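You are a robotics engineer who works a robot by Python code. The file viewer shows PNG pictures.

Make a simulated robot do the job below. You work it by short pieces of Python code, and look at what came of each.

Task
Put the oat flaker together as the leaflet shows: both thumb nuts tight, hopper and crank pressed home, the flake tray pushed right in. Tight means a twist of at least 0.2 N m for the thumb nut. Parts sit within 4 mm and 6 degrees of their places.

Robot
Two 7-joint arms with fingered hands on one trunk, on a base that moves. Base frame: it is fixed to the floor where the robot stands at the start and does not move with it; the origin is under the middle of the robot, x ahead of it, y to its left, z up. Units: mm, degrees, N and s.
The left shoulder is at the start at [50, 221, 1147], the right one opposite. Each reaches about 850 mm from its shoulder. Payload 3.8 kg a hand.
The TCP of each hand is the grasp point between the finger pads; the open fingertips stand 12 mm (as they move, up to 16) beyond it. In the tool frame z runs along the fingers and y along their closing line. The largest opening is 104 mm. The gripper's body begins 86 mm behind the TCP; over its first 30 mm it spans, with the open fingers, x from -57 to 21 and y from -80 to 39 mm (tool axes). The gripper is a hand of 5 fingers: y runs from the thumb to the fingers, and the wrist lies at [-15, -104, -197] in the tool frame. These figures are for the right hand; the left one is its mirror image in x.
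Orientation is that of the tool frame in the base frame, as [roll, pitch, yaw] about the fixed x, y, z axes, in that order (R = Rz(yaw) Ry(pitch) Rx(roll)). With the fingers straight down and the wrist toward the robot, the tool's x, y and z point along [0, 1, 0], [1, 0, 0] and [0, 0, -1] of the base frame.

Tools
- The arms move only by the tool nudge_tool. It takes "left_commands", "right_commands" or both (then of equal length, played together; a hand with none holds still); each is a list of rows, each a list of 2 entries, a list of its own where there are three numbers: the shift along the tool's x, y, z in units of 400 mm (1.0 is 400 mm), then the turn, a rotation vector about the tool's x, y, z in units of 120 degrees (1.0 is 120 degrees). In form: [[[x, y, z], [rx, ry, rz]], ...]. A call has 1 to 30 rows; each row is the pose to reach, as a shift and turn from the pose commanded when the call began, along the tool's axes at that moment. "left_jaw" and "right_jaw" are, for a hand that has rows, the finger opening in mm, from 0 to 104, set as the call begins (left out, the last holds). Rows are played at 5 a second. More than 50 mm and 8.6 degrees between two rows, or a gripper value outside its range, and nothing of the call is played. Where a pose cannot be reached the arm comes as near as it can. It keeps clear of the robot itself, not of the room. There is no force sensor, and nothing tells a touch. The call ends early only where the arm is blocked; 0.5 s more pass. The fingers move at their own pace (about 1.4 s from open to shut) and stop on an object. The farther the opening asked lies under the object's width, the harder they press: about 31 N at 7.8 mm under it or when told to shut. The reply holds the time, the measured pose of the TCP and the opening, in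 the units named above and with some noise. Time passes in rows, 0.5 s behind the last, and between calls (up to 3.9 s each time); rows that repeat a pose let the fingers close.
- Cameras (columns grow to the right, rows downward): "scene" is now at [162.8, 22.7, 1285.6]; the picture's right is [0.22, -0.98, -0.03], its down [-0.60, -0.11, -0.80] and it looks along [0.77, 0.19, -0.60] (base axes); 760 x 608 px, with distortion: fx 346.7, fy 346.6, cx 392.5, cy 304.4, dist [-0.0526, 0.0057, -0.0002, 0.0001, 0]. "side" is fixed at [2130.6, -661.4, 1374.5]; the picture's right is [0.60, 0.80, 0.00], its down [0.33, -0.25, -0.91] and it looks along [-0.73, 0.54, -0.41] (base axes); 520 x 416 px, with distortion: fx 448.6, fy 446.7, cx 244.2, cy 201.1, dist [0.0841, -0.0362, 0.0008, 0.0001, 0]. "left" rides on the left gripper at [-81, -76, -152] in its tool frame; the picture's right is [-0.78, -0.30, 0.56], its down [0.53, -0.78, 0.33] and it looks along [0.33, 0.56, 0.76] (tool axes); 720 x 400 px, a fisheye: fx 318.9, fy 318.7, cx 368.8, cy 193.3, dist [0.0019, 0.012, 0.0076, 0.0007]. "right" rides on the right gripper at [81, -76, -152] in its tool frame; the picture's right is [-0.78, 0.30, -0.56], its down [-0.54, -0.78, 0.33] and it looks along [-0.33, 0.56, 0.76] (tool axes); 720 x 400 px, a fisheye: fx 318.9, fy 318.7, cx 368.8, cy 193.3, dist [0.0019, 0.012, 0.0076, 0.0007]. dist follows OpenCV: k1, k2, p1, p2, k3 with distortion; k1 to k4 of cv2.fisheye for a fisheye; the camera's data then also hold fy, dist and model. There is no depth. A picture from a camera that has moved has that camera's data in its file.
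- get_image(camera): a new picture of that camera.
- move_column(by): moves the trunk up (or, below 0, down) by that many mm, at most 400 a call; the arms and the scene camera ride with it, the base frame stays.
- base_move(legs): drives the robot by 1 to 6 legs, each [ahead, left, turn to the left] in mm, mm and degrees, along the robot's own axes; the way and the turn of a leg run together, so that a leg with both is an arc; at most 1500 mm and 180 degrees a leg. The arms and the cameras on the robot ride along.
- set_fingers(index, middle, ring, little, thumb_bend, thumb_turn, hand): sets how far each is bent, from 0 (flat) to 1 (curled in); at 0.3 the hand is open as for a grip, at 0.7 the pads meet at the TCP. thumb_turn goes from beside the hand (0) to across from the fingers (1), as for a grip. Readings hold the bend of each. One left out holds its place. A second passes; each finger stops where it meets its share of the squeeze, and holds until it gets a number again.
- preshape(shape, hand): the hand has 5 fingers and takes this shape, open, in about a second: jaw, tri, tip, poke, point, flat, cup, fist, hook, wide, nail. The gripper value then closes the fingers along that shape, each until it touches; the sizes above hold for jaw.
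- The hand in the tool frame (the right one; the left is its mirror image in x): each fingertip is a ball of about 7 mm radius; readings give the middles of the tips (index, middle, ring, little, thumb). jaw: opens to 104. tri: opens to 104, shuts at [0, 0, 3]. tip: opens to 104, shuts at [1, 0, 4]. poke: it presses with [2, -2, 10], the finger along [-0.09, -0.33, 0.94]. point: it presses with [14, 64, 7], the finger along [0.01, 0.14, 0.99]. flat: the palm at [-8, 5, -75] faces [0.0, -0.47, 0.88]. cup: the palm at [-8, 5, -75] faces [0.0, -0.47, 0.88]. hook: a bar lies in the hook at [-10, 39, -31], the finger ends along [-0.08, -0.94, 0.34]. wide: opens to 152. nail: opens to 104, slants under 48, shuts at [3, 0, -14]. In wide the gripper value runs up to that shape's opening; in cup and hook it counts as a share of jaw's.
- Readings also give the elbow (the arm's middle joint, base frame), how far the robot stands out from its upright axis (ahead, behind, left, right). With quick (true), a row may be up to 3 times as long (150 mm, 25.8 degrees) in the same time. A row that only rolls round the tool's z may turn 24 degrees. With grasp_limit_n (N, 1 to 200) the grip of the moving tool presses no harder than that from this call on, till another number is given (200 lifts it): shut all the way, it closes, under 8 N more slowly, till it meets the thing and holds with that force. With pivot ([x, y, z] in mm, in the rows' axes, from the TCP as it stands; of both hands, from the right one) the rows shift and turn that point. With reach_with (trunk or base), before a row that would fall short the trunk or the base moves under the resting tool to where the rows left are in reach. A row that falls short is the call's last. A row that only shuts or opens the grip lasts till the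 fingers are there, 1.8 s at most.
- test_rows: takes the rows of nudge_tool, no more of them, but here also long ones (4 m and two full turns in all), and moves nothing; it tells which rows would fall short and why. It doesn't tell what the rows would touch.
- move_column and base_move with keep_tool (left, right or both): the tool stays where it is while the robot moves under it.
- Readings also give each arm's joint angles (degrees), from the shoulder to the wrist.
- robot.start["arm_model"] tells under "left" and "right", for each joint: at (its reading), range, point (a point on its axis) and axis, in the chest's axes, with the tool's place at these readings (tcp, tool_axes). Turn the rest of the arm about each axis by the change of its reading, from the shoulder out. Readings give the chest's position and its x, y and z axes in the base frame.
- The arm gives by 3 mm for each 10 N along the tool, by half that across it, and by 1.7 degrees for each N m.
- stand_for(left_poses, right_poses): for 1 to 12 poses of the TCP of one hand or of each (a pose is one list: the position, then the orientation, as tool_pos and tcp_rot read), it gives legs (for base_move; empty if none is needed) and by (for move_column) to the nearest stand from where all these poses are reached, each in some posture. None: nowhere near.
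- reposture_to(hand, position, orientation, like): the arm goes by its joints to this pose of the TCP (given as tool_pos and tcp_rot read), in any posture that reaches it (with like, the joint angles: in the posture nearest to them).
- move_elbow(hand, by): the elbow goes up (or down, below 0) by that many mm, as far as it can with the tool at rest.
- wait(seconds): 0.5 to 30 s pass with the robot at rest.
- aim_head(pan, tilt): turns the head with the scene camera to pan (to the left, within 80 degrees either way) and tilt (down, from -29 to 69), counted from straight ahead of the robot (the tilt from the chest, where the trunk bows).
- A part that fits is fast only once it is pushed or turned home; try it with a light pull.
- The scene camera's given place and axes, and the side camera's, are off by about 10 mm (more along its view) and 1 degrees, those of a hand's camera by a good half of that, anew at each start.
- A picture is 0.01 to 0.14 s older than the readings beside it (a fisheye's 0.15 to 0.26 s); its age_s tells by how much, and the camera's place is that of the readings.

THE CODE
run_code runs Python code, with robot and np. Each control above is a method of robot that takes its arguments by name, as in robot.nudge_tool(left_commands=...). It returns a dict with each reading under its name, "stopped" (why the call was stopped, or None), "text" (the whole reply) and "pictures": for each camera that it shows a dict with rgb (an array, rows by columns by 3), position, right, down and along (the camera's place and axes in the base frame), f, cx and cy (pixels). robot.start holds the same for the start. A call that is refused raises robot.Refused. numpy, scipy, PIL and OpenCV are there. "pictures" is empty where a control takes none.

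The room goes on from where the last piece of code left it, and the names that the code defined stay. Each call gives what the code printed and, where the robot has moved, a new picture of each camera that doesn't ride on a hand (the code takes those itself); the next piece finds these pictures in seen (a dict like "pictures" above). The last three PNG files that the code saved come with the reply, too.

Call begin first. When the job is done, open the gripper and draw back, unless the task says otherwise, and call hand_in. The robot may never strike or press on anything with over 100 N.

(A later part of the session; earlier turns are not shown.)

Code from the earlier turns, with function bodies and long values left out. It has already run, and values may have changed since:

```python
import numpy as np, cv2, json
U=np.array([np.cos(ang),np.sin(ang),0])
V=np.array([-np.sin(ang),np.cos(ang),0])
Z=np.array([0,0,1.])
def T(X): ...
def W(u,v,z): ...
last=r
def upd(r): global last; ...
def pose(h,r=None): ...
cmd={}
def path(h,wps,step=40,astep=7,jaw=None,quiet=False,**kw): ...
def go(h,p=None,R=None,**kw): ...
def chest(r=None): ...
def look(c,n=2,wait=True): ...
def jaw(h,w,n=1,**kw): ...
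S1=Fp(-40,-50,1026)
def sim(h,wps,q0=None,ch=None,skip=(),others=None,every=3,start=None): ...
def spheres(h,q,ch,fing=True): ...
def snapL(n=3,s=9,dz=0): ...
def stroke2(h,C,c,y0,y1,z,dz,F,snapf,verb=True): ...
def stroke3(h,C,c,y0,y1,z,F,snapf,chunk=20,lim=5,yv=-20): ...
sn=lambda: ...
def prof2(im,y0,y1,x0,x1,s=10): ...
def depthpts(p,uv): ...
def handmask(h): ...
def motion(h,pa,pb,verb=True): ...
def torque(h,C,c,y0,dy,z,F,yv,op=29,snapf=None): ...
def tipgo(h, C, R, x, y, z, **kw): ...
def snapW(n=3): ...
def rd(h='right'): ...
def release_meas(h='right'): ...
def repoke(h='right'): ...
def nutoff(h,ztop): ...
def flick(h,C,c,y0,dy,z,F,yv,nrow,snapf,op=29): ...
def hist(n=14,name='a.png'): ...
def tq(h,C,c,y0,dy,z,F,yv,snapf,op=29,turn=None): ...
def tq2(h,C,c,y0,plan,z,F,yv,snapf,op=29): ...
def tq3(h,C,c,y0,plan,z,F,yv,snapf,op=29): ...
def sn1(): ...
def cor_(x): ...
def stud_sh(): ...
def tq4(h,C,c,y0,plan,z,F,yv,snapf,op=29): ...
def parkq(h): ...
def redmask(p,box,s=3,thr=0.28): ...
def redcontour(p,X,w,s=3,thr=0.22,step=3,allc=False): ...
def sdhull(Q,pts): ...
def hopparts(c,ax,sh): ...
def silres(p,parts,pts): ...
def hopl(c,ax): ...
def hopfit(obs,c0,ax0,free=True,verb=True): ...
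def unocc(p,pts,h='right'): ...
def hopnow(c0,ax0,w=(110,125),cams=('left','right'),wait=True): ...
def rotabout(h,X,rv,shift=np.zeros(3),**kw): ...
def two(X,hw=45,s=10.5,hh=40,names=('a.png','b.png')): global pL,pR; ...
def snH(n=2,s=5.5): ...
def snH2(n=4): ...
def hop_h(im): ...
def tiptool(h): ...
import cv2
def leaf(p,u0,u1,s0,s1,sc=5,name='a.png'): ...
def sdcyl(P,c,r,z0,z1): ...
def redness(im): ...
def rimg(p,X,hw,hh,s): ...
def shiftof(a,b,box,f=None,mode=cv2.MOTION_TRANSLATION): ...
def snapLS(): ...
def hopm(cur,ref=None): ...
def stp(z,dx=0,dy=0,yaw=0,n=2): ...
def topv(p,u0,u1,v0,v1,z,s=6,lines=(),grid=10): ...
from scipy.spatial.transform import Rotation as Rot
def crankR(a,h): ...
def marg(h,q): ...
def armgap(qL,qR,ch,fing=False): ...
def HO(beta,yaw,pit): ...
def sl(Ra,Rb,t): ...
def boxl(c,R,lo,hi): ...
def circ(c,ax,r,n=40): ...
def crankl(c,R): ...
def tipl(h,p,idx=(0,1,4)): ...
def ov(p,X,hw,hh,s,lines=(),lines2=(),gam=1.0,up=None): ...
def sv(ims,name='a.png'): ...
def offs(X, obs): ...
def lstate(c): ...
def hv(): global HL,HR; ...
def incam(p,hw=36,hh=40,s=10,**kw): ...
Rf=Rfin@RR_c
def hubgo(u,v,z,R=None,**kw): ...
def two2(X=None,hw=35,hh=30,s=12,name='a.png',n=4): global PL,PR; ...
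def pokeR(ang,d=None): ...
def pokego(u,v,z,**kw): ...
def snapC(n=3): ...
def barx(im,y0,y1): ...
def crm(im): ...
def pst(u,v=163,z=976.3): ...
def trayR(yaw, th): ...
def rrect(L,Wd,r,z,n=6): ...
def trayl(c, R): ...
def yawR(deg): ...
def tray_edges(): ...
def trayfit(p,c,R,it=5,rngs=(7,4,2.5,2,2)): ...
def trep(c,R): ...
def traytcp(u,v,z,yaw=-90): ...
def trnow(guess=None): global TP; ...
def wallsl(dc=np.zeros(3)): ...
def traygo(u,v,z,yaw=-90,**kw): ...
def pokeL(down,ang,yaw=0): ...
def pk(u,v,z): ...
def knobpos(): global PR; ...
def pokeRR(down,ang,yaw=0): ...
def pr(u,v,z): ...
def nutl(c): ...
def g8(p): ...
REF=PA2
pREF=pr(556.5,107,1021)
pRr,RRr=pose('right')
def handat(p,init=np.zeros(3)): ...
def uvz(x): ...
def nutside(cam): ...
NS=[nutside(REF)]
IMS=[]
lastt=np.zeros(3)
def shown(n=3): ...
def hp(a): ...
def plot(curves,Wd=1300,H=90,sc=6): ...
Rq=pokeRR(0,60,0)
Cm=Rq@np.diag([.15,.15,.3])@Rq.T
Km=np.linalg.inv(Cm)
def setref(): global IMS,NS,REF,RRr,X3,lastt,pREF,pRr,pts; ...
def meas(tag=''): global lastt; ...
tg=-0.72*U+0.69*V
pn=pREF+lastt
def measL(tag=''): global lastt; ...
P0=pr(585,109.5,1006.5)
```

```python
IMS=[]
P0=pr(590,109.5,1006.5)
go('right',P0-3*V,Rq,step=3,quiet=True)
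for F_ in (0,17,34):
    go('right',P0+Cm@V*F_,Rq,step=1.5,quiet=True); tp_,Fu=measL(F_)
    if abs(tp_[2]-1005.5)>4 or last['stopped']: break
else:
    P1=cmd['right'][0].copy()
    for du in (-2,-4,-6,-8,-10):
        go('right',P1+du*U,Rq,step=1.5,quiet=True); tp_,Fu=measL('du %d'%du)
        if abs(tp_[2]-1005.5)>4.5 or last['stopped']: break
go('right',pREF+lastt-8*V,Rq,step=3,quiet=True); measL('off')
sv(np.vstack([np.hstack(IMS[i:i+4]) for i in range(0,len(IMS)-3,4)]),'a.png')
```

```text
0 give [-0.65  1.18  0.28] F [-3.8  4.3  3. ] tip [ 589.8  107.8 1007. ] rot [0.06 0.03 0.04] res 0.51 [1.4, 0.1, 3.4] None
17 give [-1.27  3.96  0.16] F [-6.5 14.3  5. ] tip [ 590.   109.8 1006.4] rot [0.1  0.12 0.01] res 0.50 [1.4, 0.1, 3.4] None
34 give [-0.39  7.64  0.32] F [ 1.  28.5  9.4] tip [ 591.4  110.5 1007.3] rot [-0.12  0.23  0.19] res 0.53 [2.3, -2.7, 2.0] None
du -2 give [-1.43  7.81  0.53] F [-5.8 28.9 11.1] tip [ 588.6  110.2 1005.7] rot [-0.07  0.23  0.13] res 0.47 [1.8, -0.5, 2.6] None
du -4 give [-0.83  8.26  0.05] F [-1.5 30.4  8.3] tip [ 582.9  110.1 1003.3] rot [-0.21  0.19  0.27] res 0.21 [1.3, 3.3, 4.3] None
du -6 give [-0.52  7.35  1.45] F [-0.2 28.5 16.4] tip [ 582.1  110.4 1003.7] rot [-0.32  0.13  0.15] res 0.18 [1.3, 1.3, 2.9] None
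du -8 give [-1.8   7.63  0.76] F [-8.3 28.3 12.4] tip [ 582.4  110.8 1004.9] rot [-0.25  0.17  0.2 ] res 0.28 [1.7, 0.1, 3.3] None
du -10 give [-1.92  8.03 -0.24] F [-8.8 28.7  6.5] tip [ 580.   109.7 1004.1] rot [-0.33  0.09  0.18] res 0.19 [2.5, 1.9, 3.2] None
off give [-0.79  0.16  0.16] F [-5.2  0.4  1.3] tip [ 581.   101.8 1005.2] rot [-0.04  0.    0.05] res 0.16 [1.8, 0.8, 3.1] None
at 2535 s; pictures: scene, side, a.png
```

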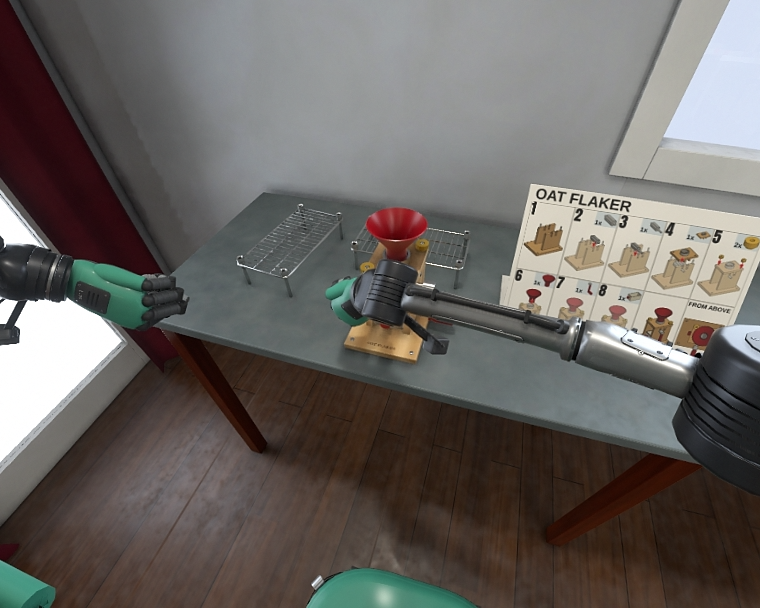

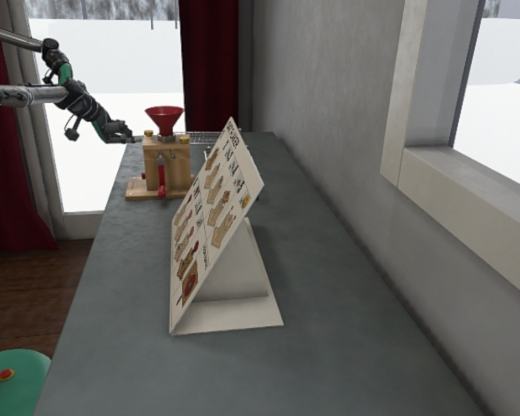

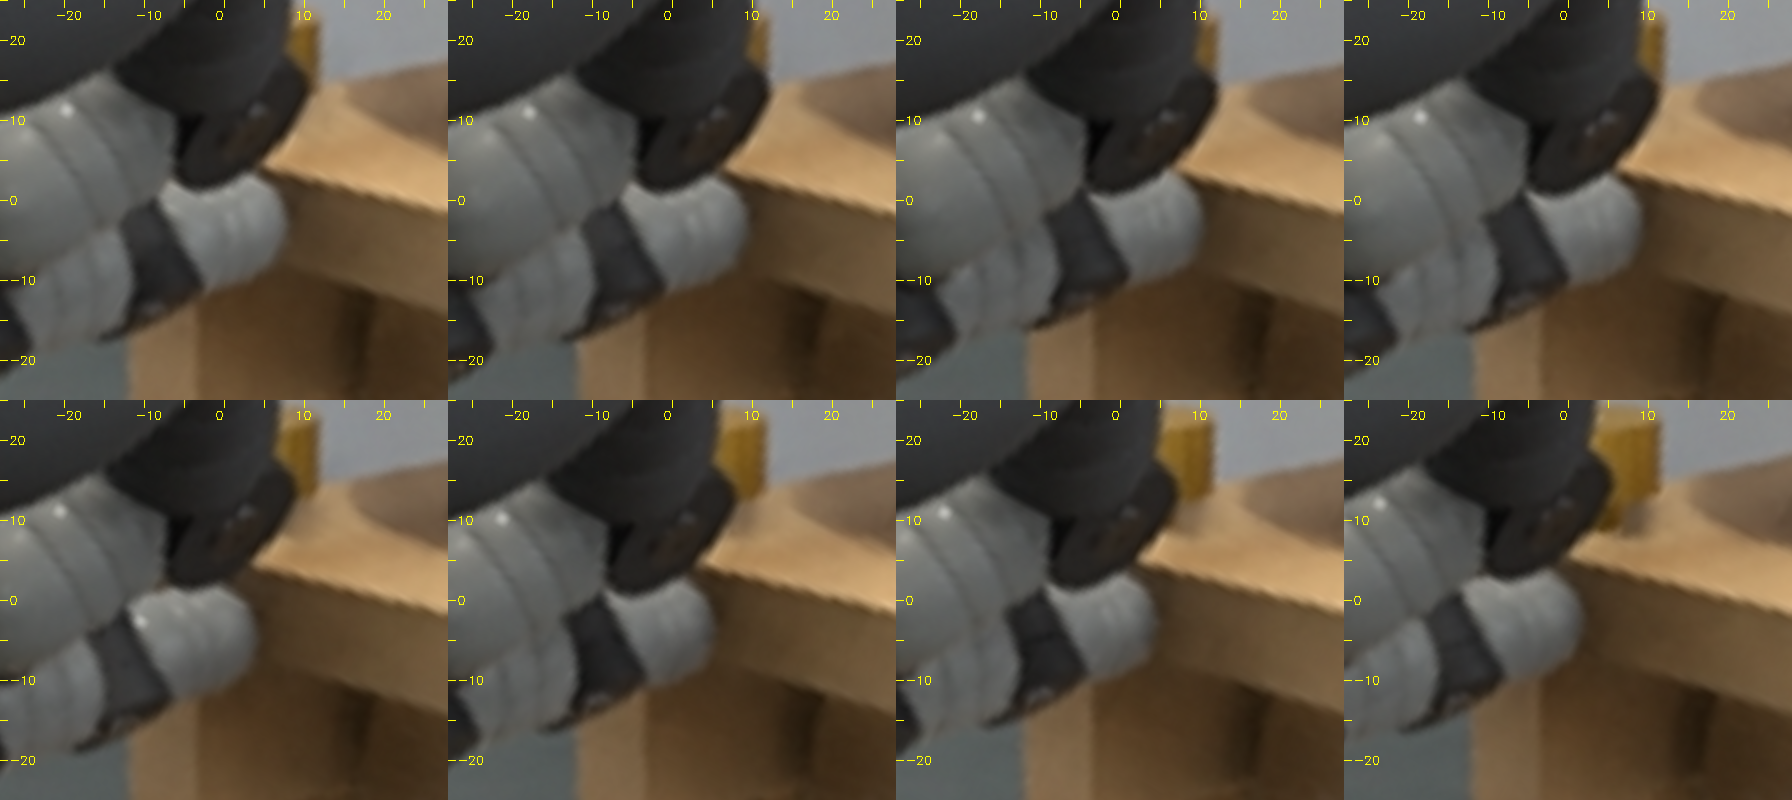

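```python
go('right',pr(580,96,1010),Rq,step=5,quiet=True)
go('right',pr(563,97,1022),Rq,step=6,quiet=True)
go('right',pr(563.5,105,1022),Rq,step=2,quiet=True)
upd(robot.preshape(shape='poke',hand='right'))
setref(); rel0,_,_=meas('ref')
def cmdrel(su,sv_,sz): return pREF+(su-rel0[0])*U+(sv_-rel0[1])*V+(sz-rel0[2])*Z
go('right',cmdrel(-3.5,-20,-4.5),Rq,step=2,quiet=True)
for su,sv_,sz in [(-3.5,-16,-4.5),(-4,-11,-4.8),(-4.5,-7,-5.1),(-5,-3.5,-5.4),(-5.5,-0.5,-5.6)]:
    go('right',cmdrel(su,sv_,sz),Rq,step=1.5,quiet=True); rel_,Fu,tq_=meas((su,sv_))
    if rel_[0]<-13 or rel_[0]>-1.5 or rel_[2]<-9 or rel_[2]>-1.5 or last['stopped'] or np.linalg.norm(Fu)>58: break
shown(4)
```

```text
features 78
ref give [ 0.03 -0.01 -0.01] F [ 0.2 -0.  -0. ] tip rel [ -3.5 -25.1  -4.4] d 25.3 CW torque -0.002 rot [-0.01  0.   -0.  ] res 0.02 [1.8, 0.8, 3.1] None
(-3.5, -16) give [ 0.63  1.32 -0.71] F [ 4.9  4.5 -3.3] tip rel [ -3.  -17.3  -3. ] d 17.6 CW torque -0.053 rot [-0.08  0.02 -0.  ] res 0.23 [2.1, -0.4, 2.7] None
(-4, -11) give [ 1.03  5.16 -0.96] F [ 9.4 18.8 -1.3] tip rel [ -4.  -16.2  -3.1] d 16.7 CW torque -0.061 rot [-0.1   0.06  0.08] res 0.19 [2.1, -0.4, 2.7] None
(-4.5, -7) give [ 4.33  5.96 -0.97] F [31.5 23.3 -1.1] tip rel [ -8.2 -13.2  -4.5] d 15.5 CW torque -0.191 rot [-0.07  0.13  0.24] res 0.35 [2.5, 0.7, 2.9] None
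(-5, -3.5) give [ 4.6   6.61 -2.16] F [33.8 24.7 -8.1] tip rel [-10.5  -9.5  -5.5] d 14.2 CW torque -0.057 rot [-0.05  0.2   0.28] res 0.36 [2.5, 2.7, 4.5] None
(-5.5, -0.5) give [ 5.97  9.24 -1.23] F [43.9 36.1  0.2] tip rel [-12.5  -9.3  -5.7] d 15.6 CW torque 0.037 rot [-0.02  0.19  0.39] res 0.36 [1.8, 2.2, 4.1] None
at 2550 s; pictures: scene, side, a.png
```

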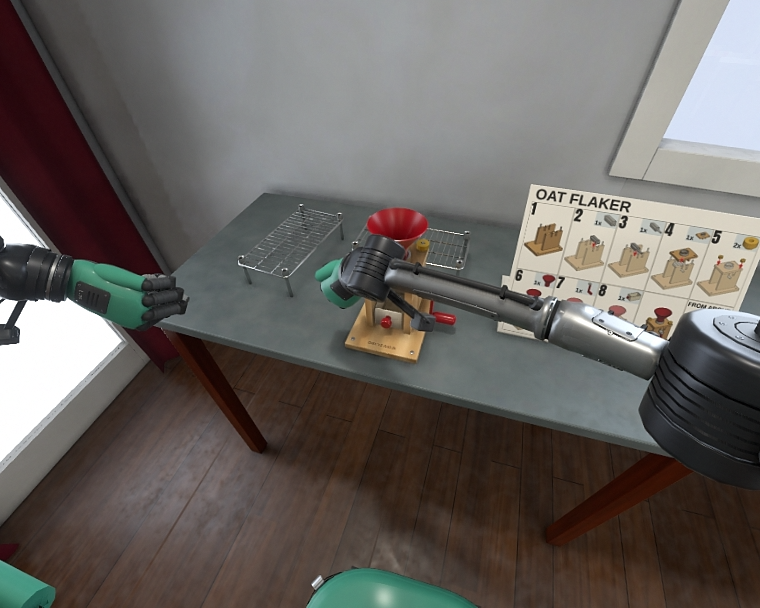

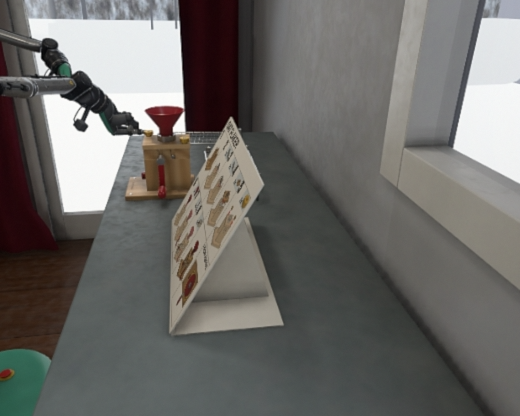

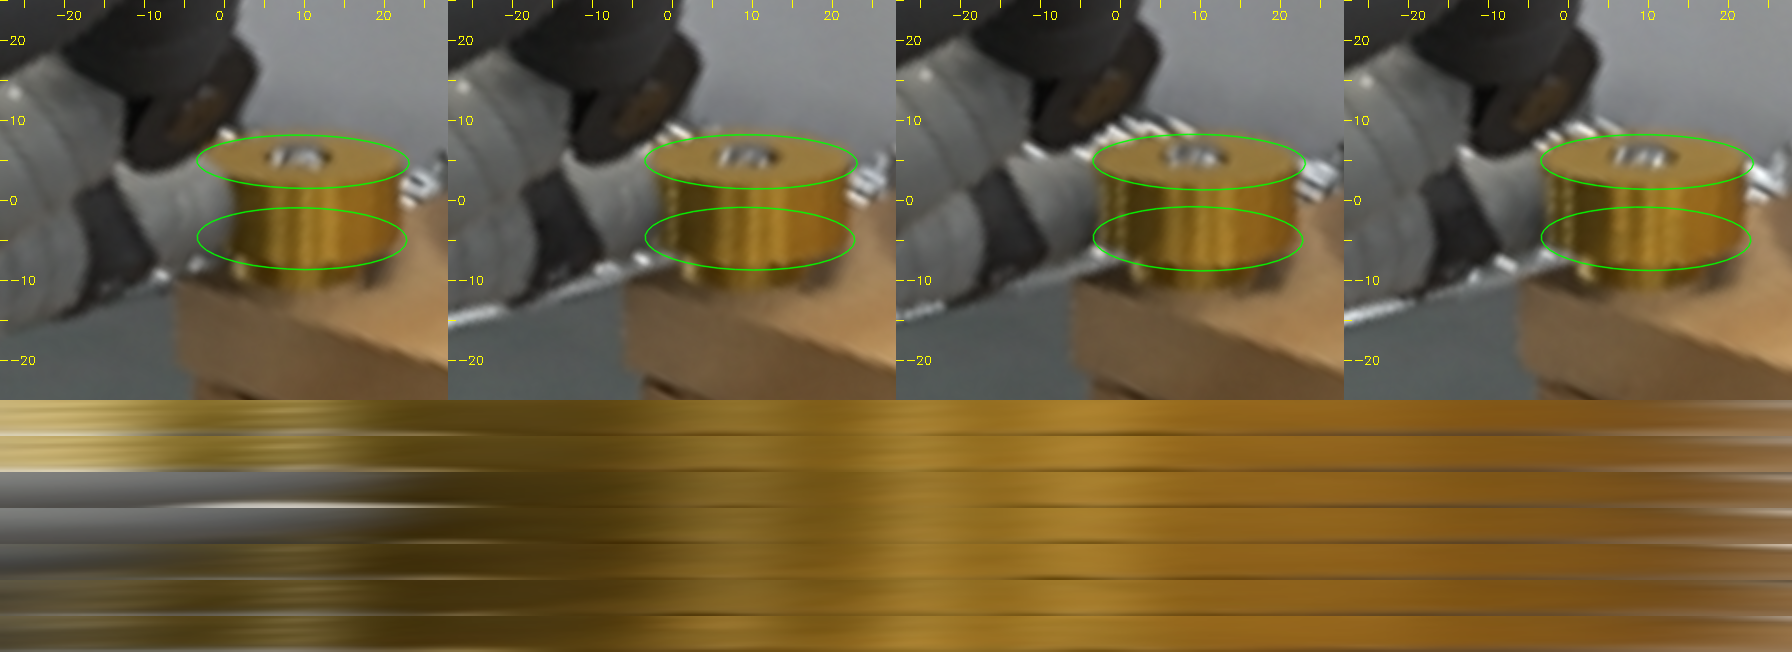

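```python
for i in range(2):
    n=-rel_[:2]/np.linalg.norm(rel_[:2]); tg=-n[1]*U+n[0]*V
    go('right',cmd['right'][0]+2.2*tg,Rq,step=2.2,quiet=True); rel_,Fu,tq_=meas('drag')
    if rel_[2]<-9 or last['stopped']: break
n=-rel_[:2]/np.linalg.norm(rel_[:2])
go('right',pREF+lastt-6*(n[0]*U+n[1]*V),Rq,step=3,quiet=True); meas('off')
go('right',pREF-8*U-3*V,Rq,step=4,quiet=True)
go('right',pREF,Rq,step=3,quiet=True); meas('ref again')
shown(4)
sv(plot([hp(a) for a in (NS[0],NS[1],NS[-4],NS[-3],NS[-1])]),'b.png')
```

```text
drag give [ 5.29 10.09 -1.3 ] F [39.9 38.9  0.6] tip rel [-14.1  -8.5  -6.4] d 16.5 CW torque 0.169 rot [0.01 0.15 0.34] res 0.39 [1.6, 3.4, 4.4] None
drag give [ 4.73  3.23 -1.29] F [32.9 13.1 -5.8] tip rel [-16.9  -0.4  -8.6] d 16.9 CW torque 0.163 rot [0.15 0.04 0.09] res 1.80 [1.4, 6.6, 4.8] None
off give [1.24 0.16 0.12] F [8.2 1.3 0.7] tip rel [-18.8   0.2  -3.4] d 18.8 CW torque 0.019 rot [ 0.13 -0.1   0.03] res 1.88 [1.9, -0.8, 3.2] None
ref again give [ 14.6  -27.28   2.32] F [ 82.9 -92.4 -13.7] tip rel [-17.6   2.2  -6.6] d 17.7 CW torque -1.073 rot [ 0.31  0.97 -0.24] res 11.99 [2.1, 0.4, 3.0] None
at 2558 s; pictures: scene, side, a.png, b.png
```

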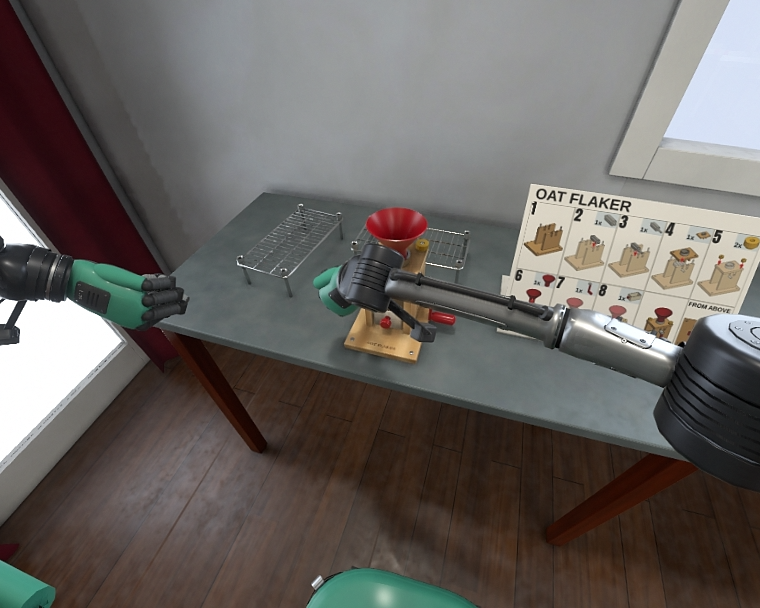

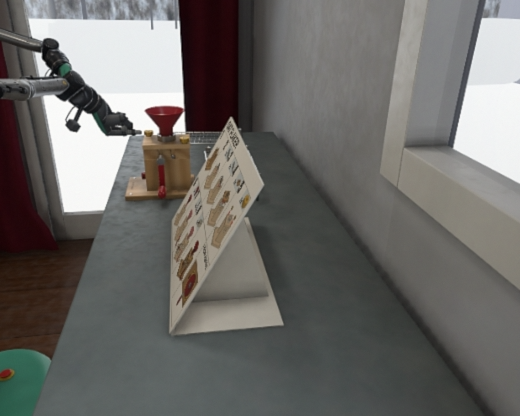

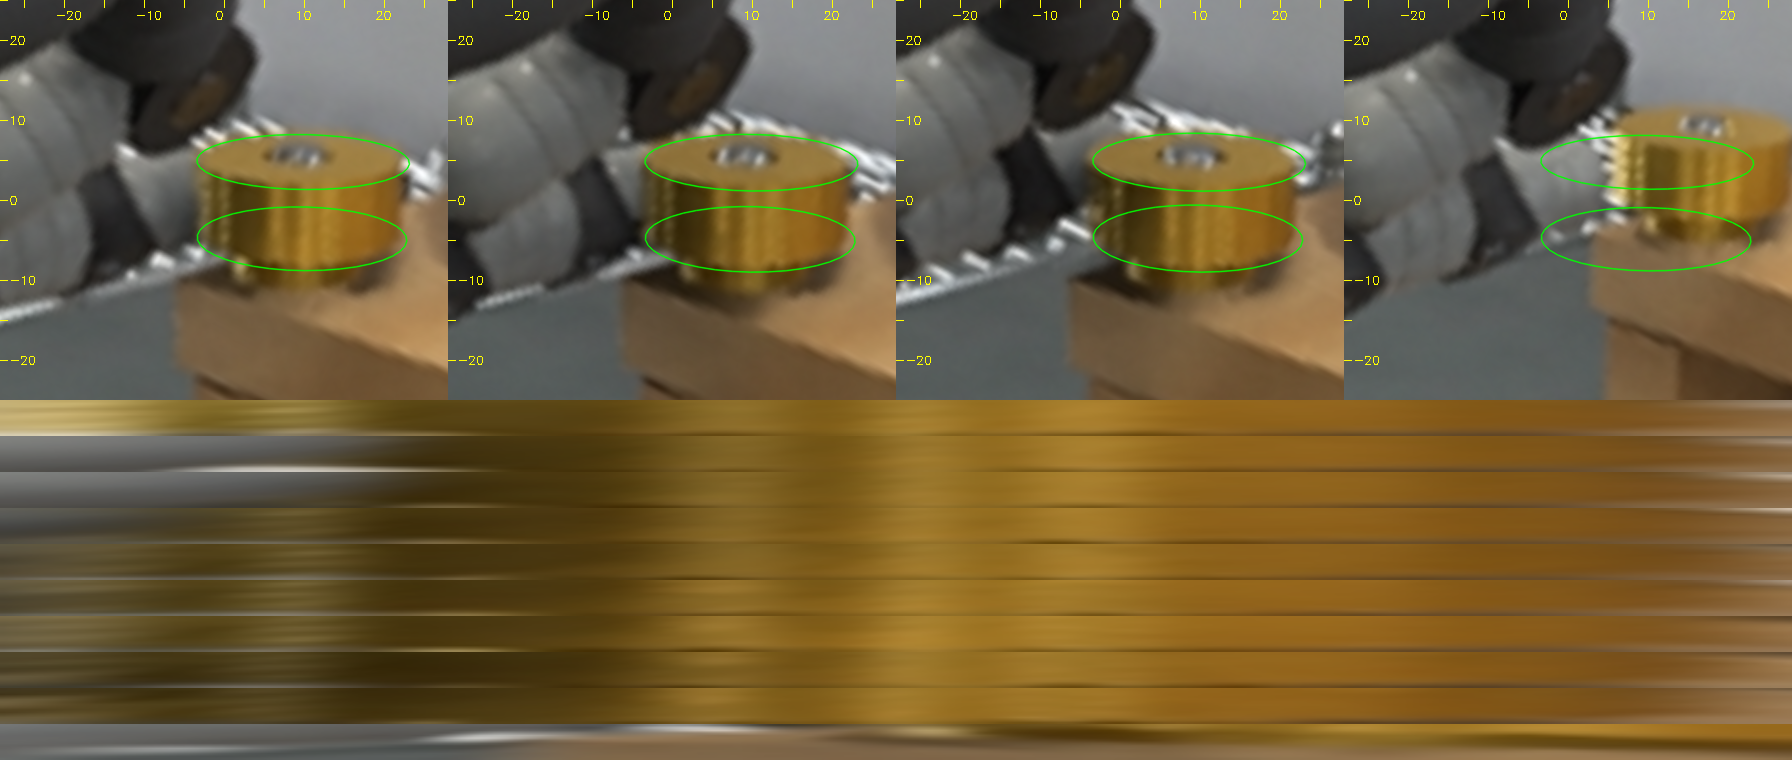

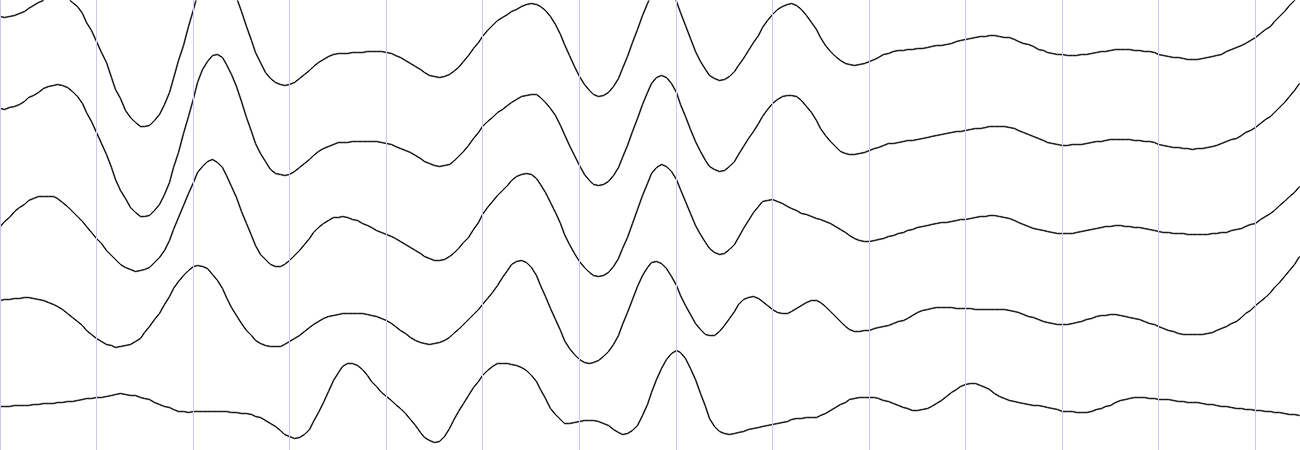

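```python
lastt=np.zeros(3); NS.pop(); IMS.pop()
meas('ref again')
sv(plot([hp(a) for a in (NS[0],NS[1],NS[-1])],H=140),'b.png')
sv([ov(c_,S1-6*Z,18,16,18) for c_ in (REF,handat.cam)],'a.png')
a,b=hp(NS[0])[30:190],hp(NS[-1])
print([(k/2,round(np.corrcoef(a,b[30+k:190+k])[0,1],2)) for k in range(-8,9)])
```

```text
ref again give [ 0.91  0.36 -0.73] F [ 6.3  1.1 -4.4] tip rel [ -3.8 -25.4  -3.5] d 25.7 CW torque -0.080 rot [ 0.03 -0.    0.  ] res 0.12 [2.1, 0.4, 3.0] None
[(-4.0, np.float64(0.05)), (-3.5, np.float64(0.24)), (-3.0, np.float64(0.41)), (-2.5, np.float64(0.58)), (-2.0, np.float64(0.72)), (-1.5, np.float64(0.84)), (-1.0, np.float64(0.93)), (-0.5, np.float64(0.98)), (0.0, np.float64(0.99)), (0.5, np.float64(0.95)), (1.0, np.float64(0.88)), (1.5, np.float64(0.76)), (2.0, np.float64(0.6)), (2.5, np.float64(0.42)), (3.0, np.float64(0.22)), (3.5, np.float64(0.02)), (4.0, np.float64(-0.18))]
at 2558 s; pictures: scene, side, b.png, a.png
```

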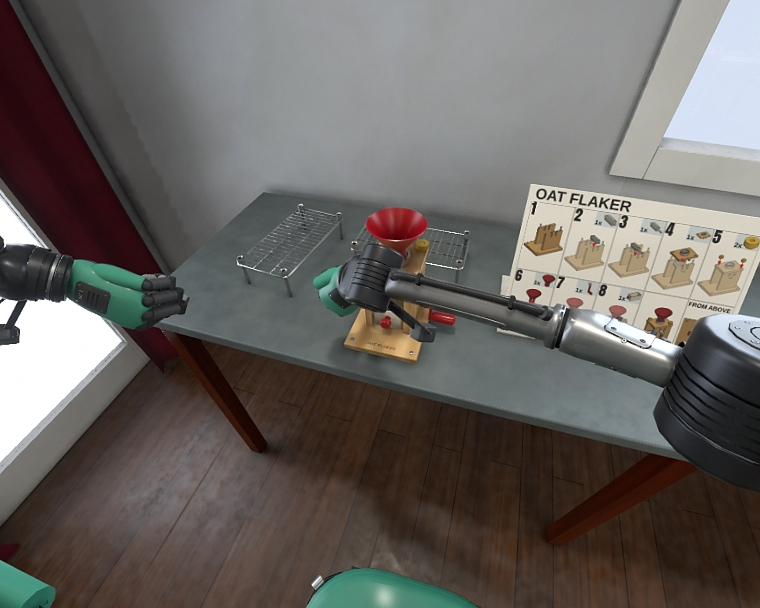

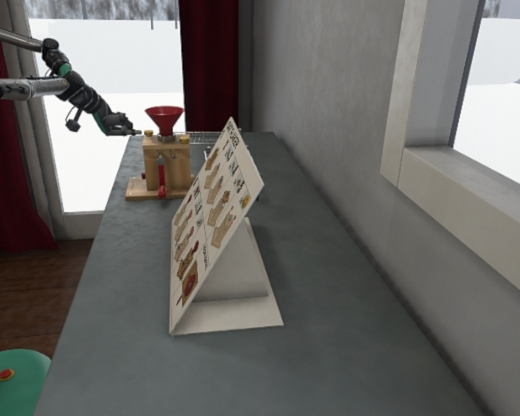

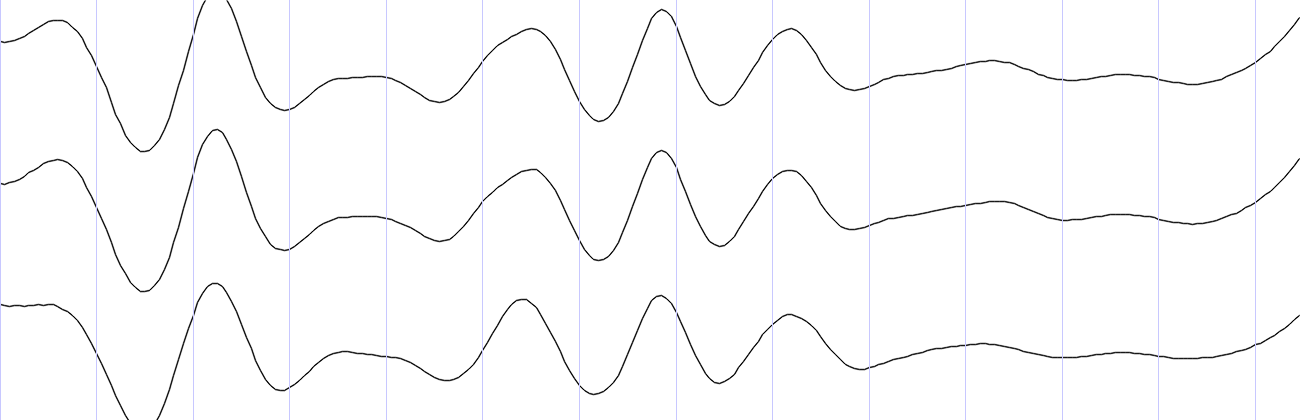

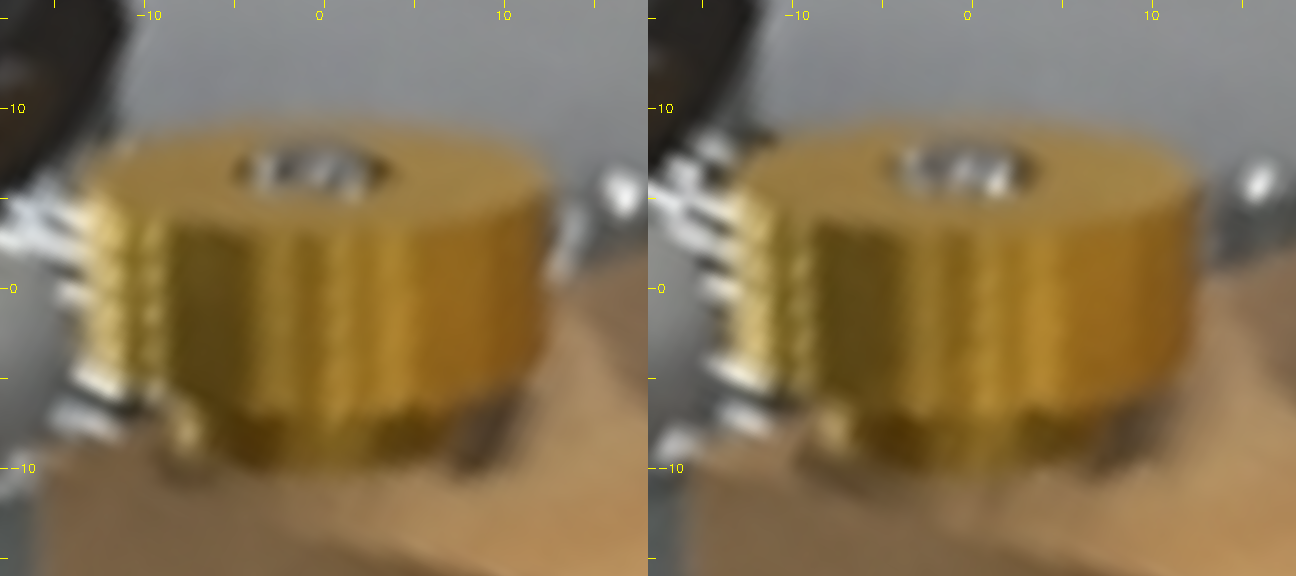

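```python
go('right',pr(570,30,1035),Rq,step=15)
PF=look('right',n=4)
wps=[(W(760,-30,1070),sl(Rf,Rq,0.5)),(W(930,-50,1080),Rf)]
sim('right',wps,others=spheres('left',np.array(last['left_joint angles']),chest()),every=6)
path('right',wps,step=30)
for h in ('left','right'):
    upd(robot.preshape(shape='jaw',hand=h))
    jaw(h,90,3,grasp_limit_n=200)
sv(cv2.resize(np.ascontiguousarray(PF['rgb'].astype(np.uint8)[::-1,::-1]),None,fx=2,fy=2,interpolation=cv2.INTER_CUBIC),'a.png')
PS=look('scene',n=5)
sv(ov(PS,W(620,160,985),150,150,3),'b.png')
print(last['left_opening'],last['right_opening'],T(pose('left')[0]),T(pose('right')[0]))
```

```text
right T [ 570.98   26.55 1038.  ] err [ 0.81 -1.19  0.67] aerr 0.2 open 0.0 q [70.6, 2.6, -93.8, 90.2, 27.8, -56.8, -57.2]
0 [ 586.   22. 1040.] [ 69.   5. -92.  94.  26. -59. -51.] 0.0 (79, 'flaker', 'finger') 153 elb [ 996. -150. 1208.]
6 [ 681.   -6. 1056.] [ 57.  21. -78. 114.  21. -69. -20.] 0.0 (106, 'flaker', 'finger') 230 elb [1077. -181. 1165.]
12 [ 774.  -32. 1071.] [ 43.  36. -61. 130.  24. -74.  10.] 0.0 (149, 'flaker', 'finger') 259 elb [1152. -237. 1142.]
18 [ 859.  -42. 1076.] [ 27.  51. -39. 137.  35. -70.  39.] 0.0 (206, 'table', 'finger') 300 elb [1219. -308. 1151.]
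23 [ 930.  -50. 1080.] [  5.  66. -14. 139.  50. -60.  64.] 0.0 (204, 'table', 'finger') 332 elb [1270. -377. 1197.]
right T [ 930.82  -52.14 1081.9 ] err [-0.32 -2.27  1.9 ] aerr 0.2 open 0.0 q [5.7, 68.4, -15.5, 139.3, 50.4, -58.7, 65.7]
89.0 89.0 [ 330.88  -57.67 1059.8 ] [ 931.17  -51.95 1081.9 ]
at 2570 s; pictures: scene, side, a.png, b.png
```

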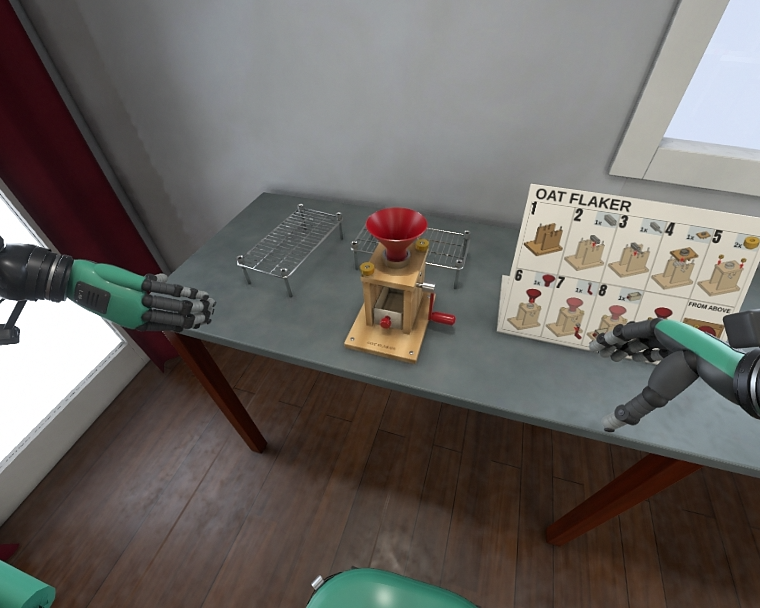

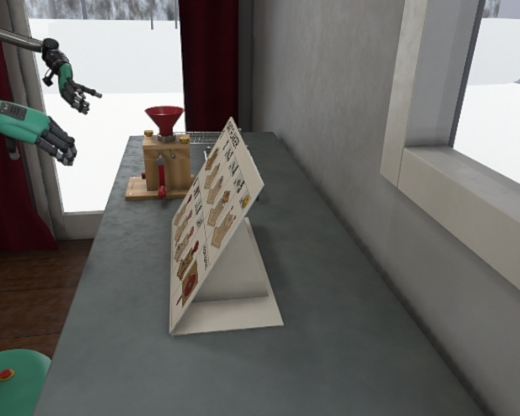

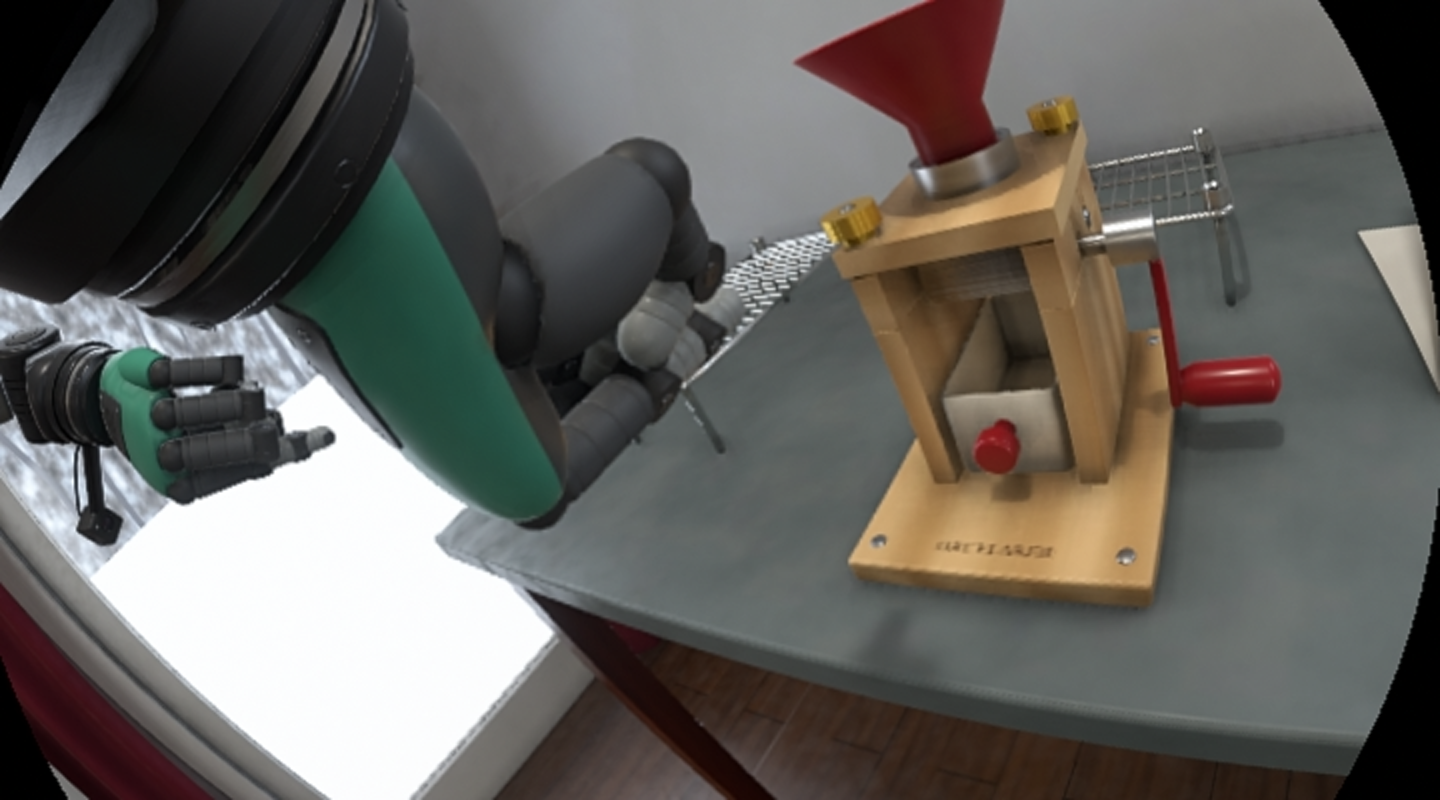

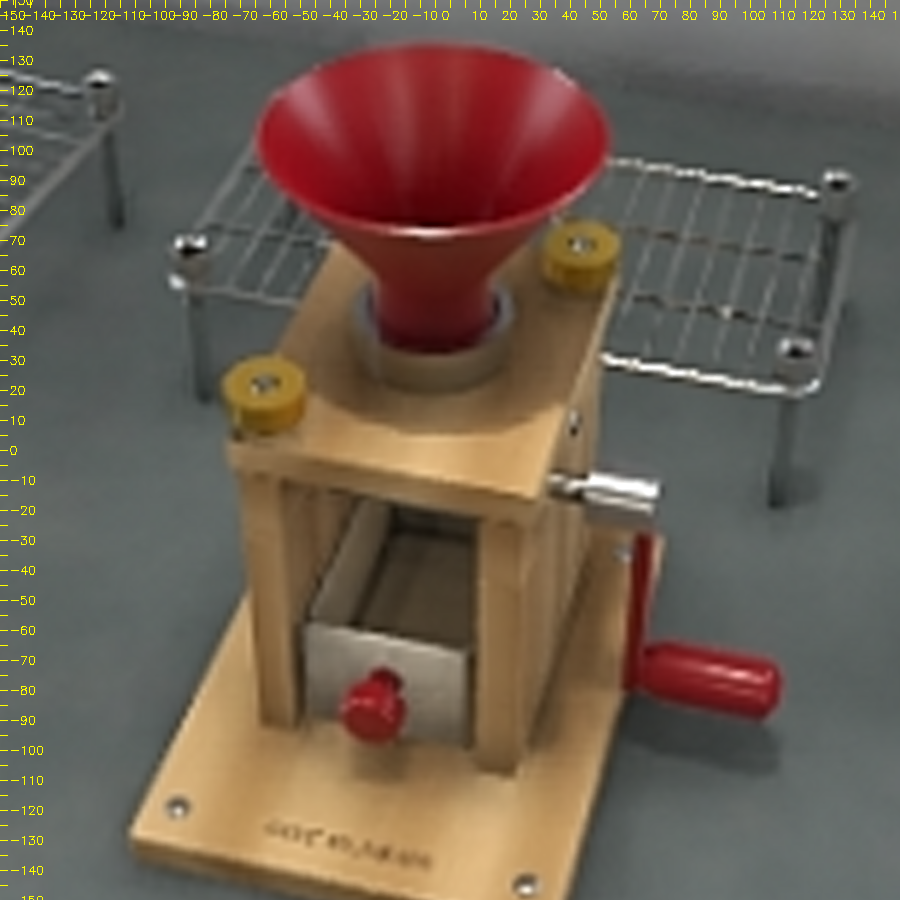

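Request:
hand_in()

```text
Handed in.
```

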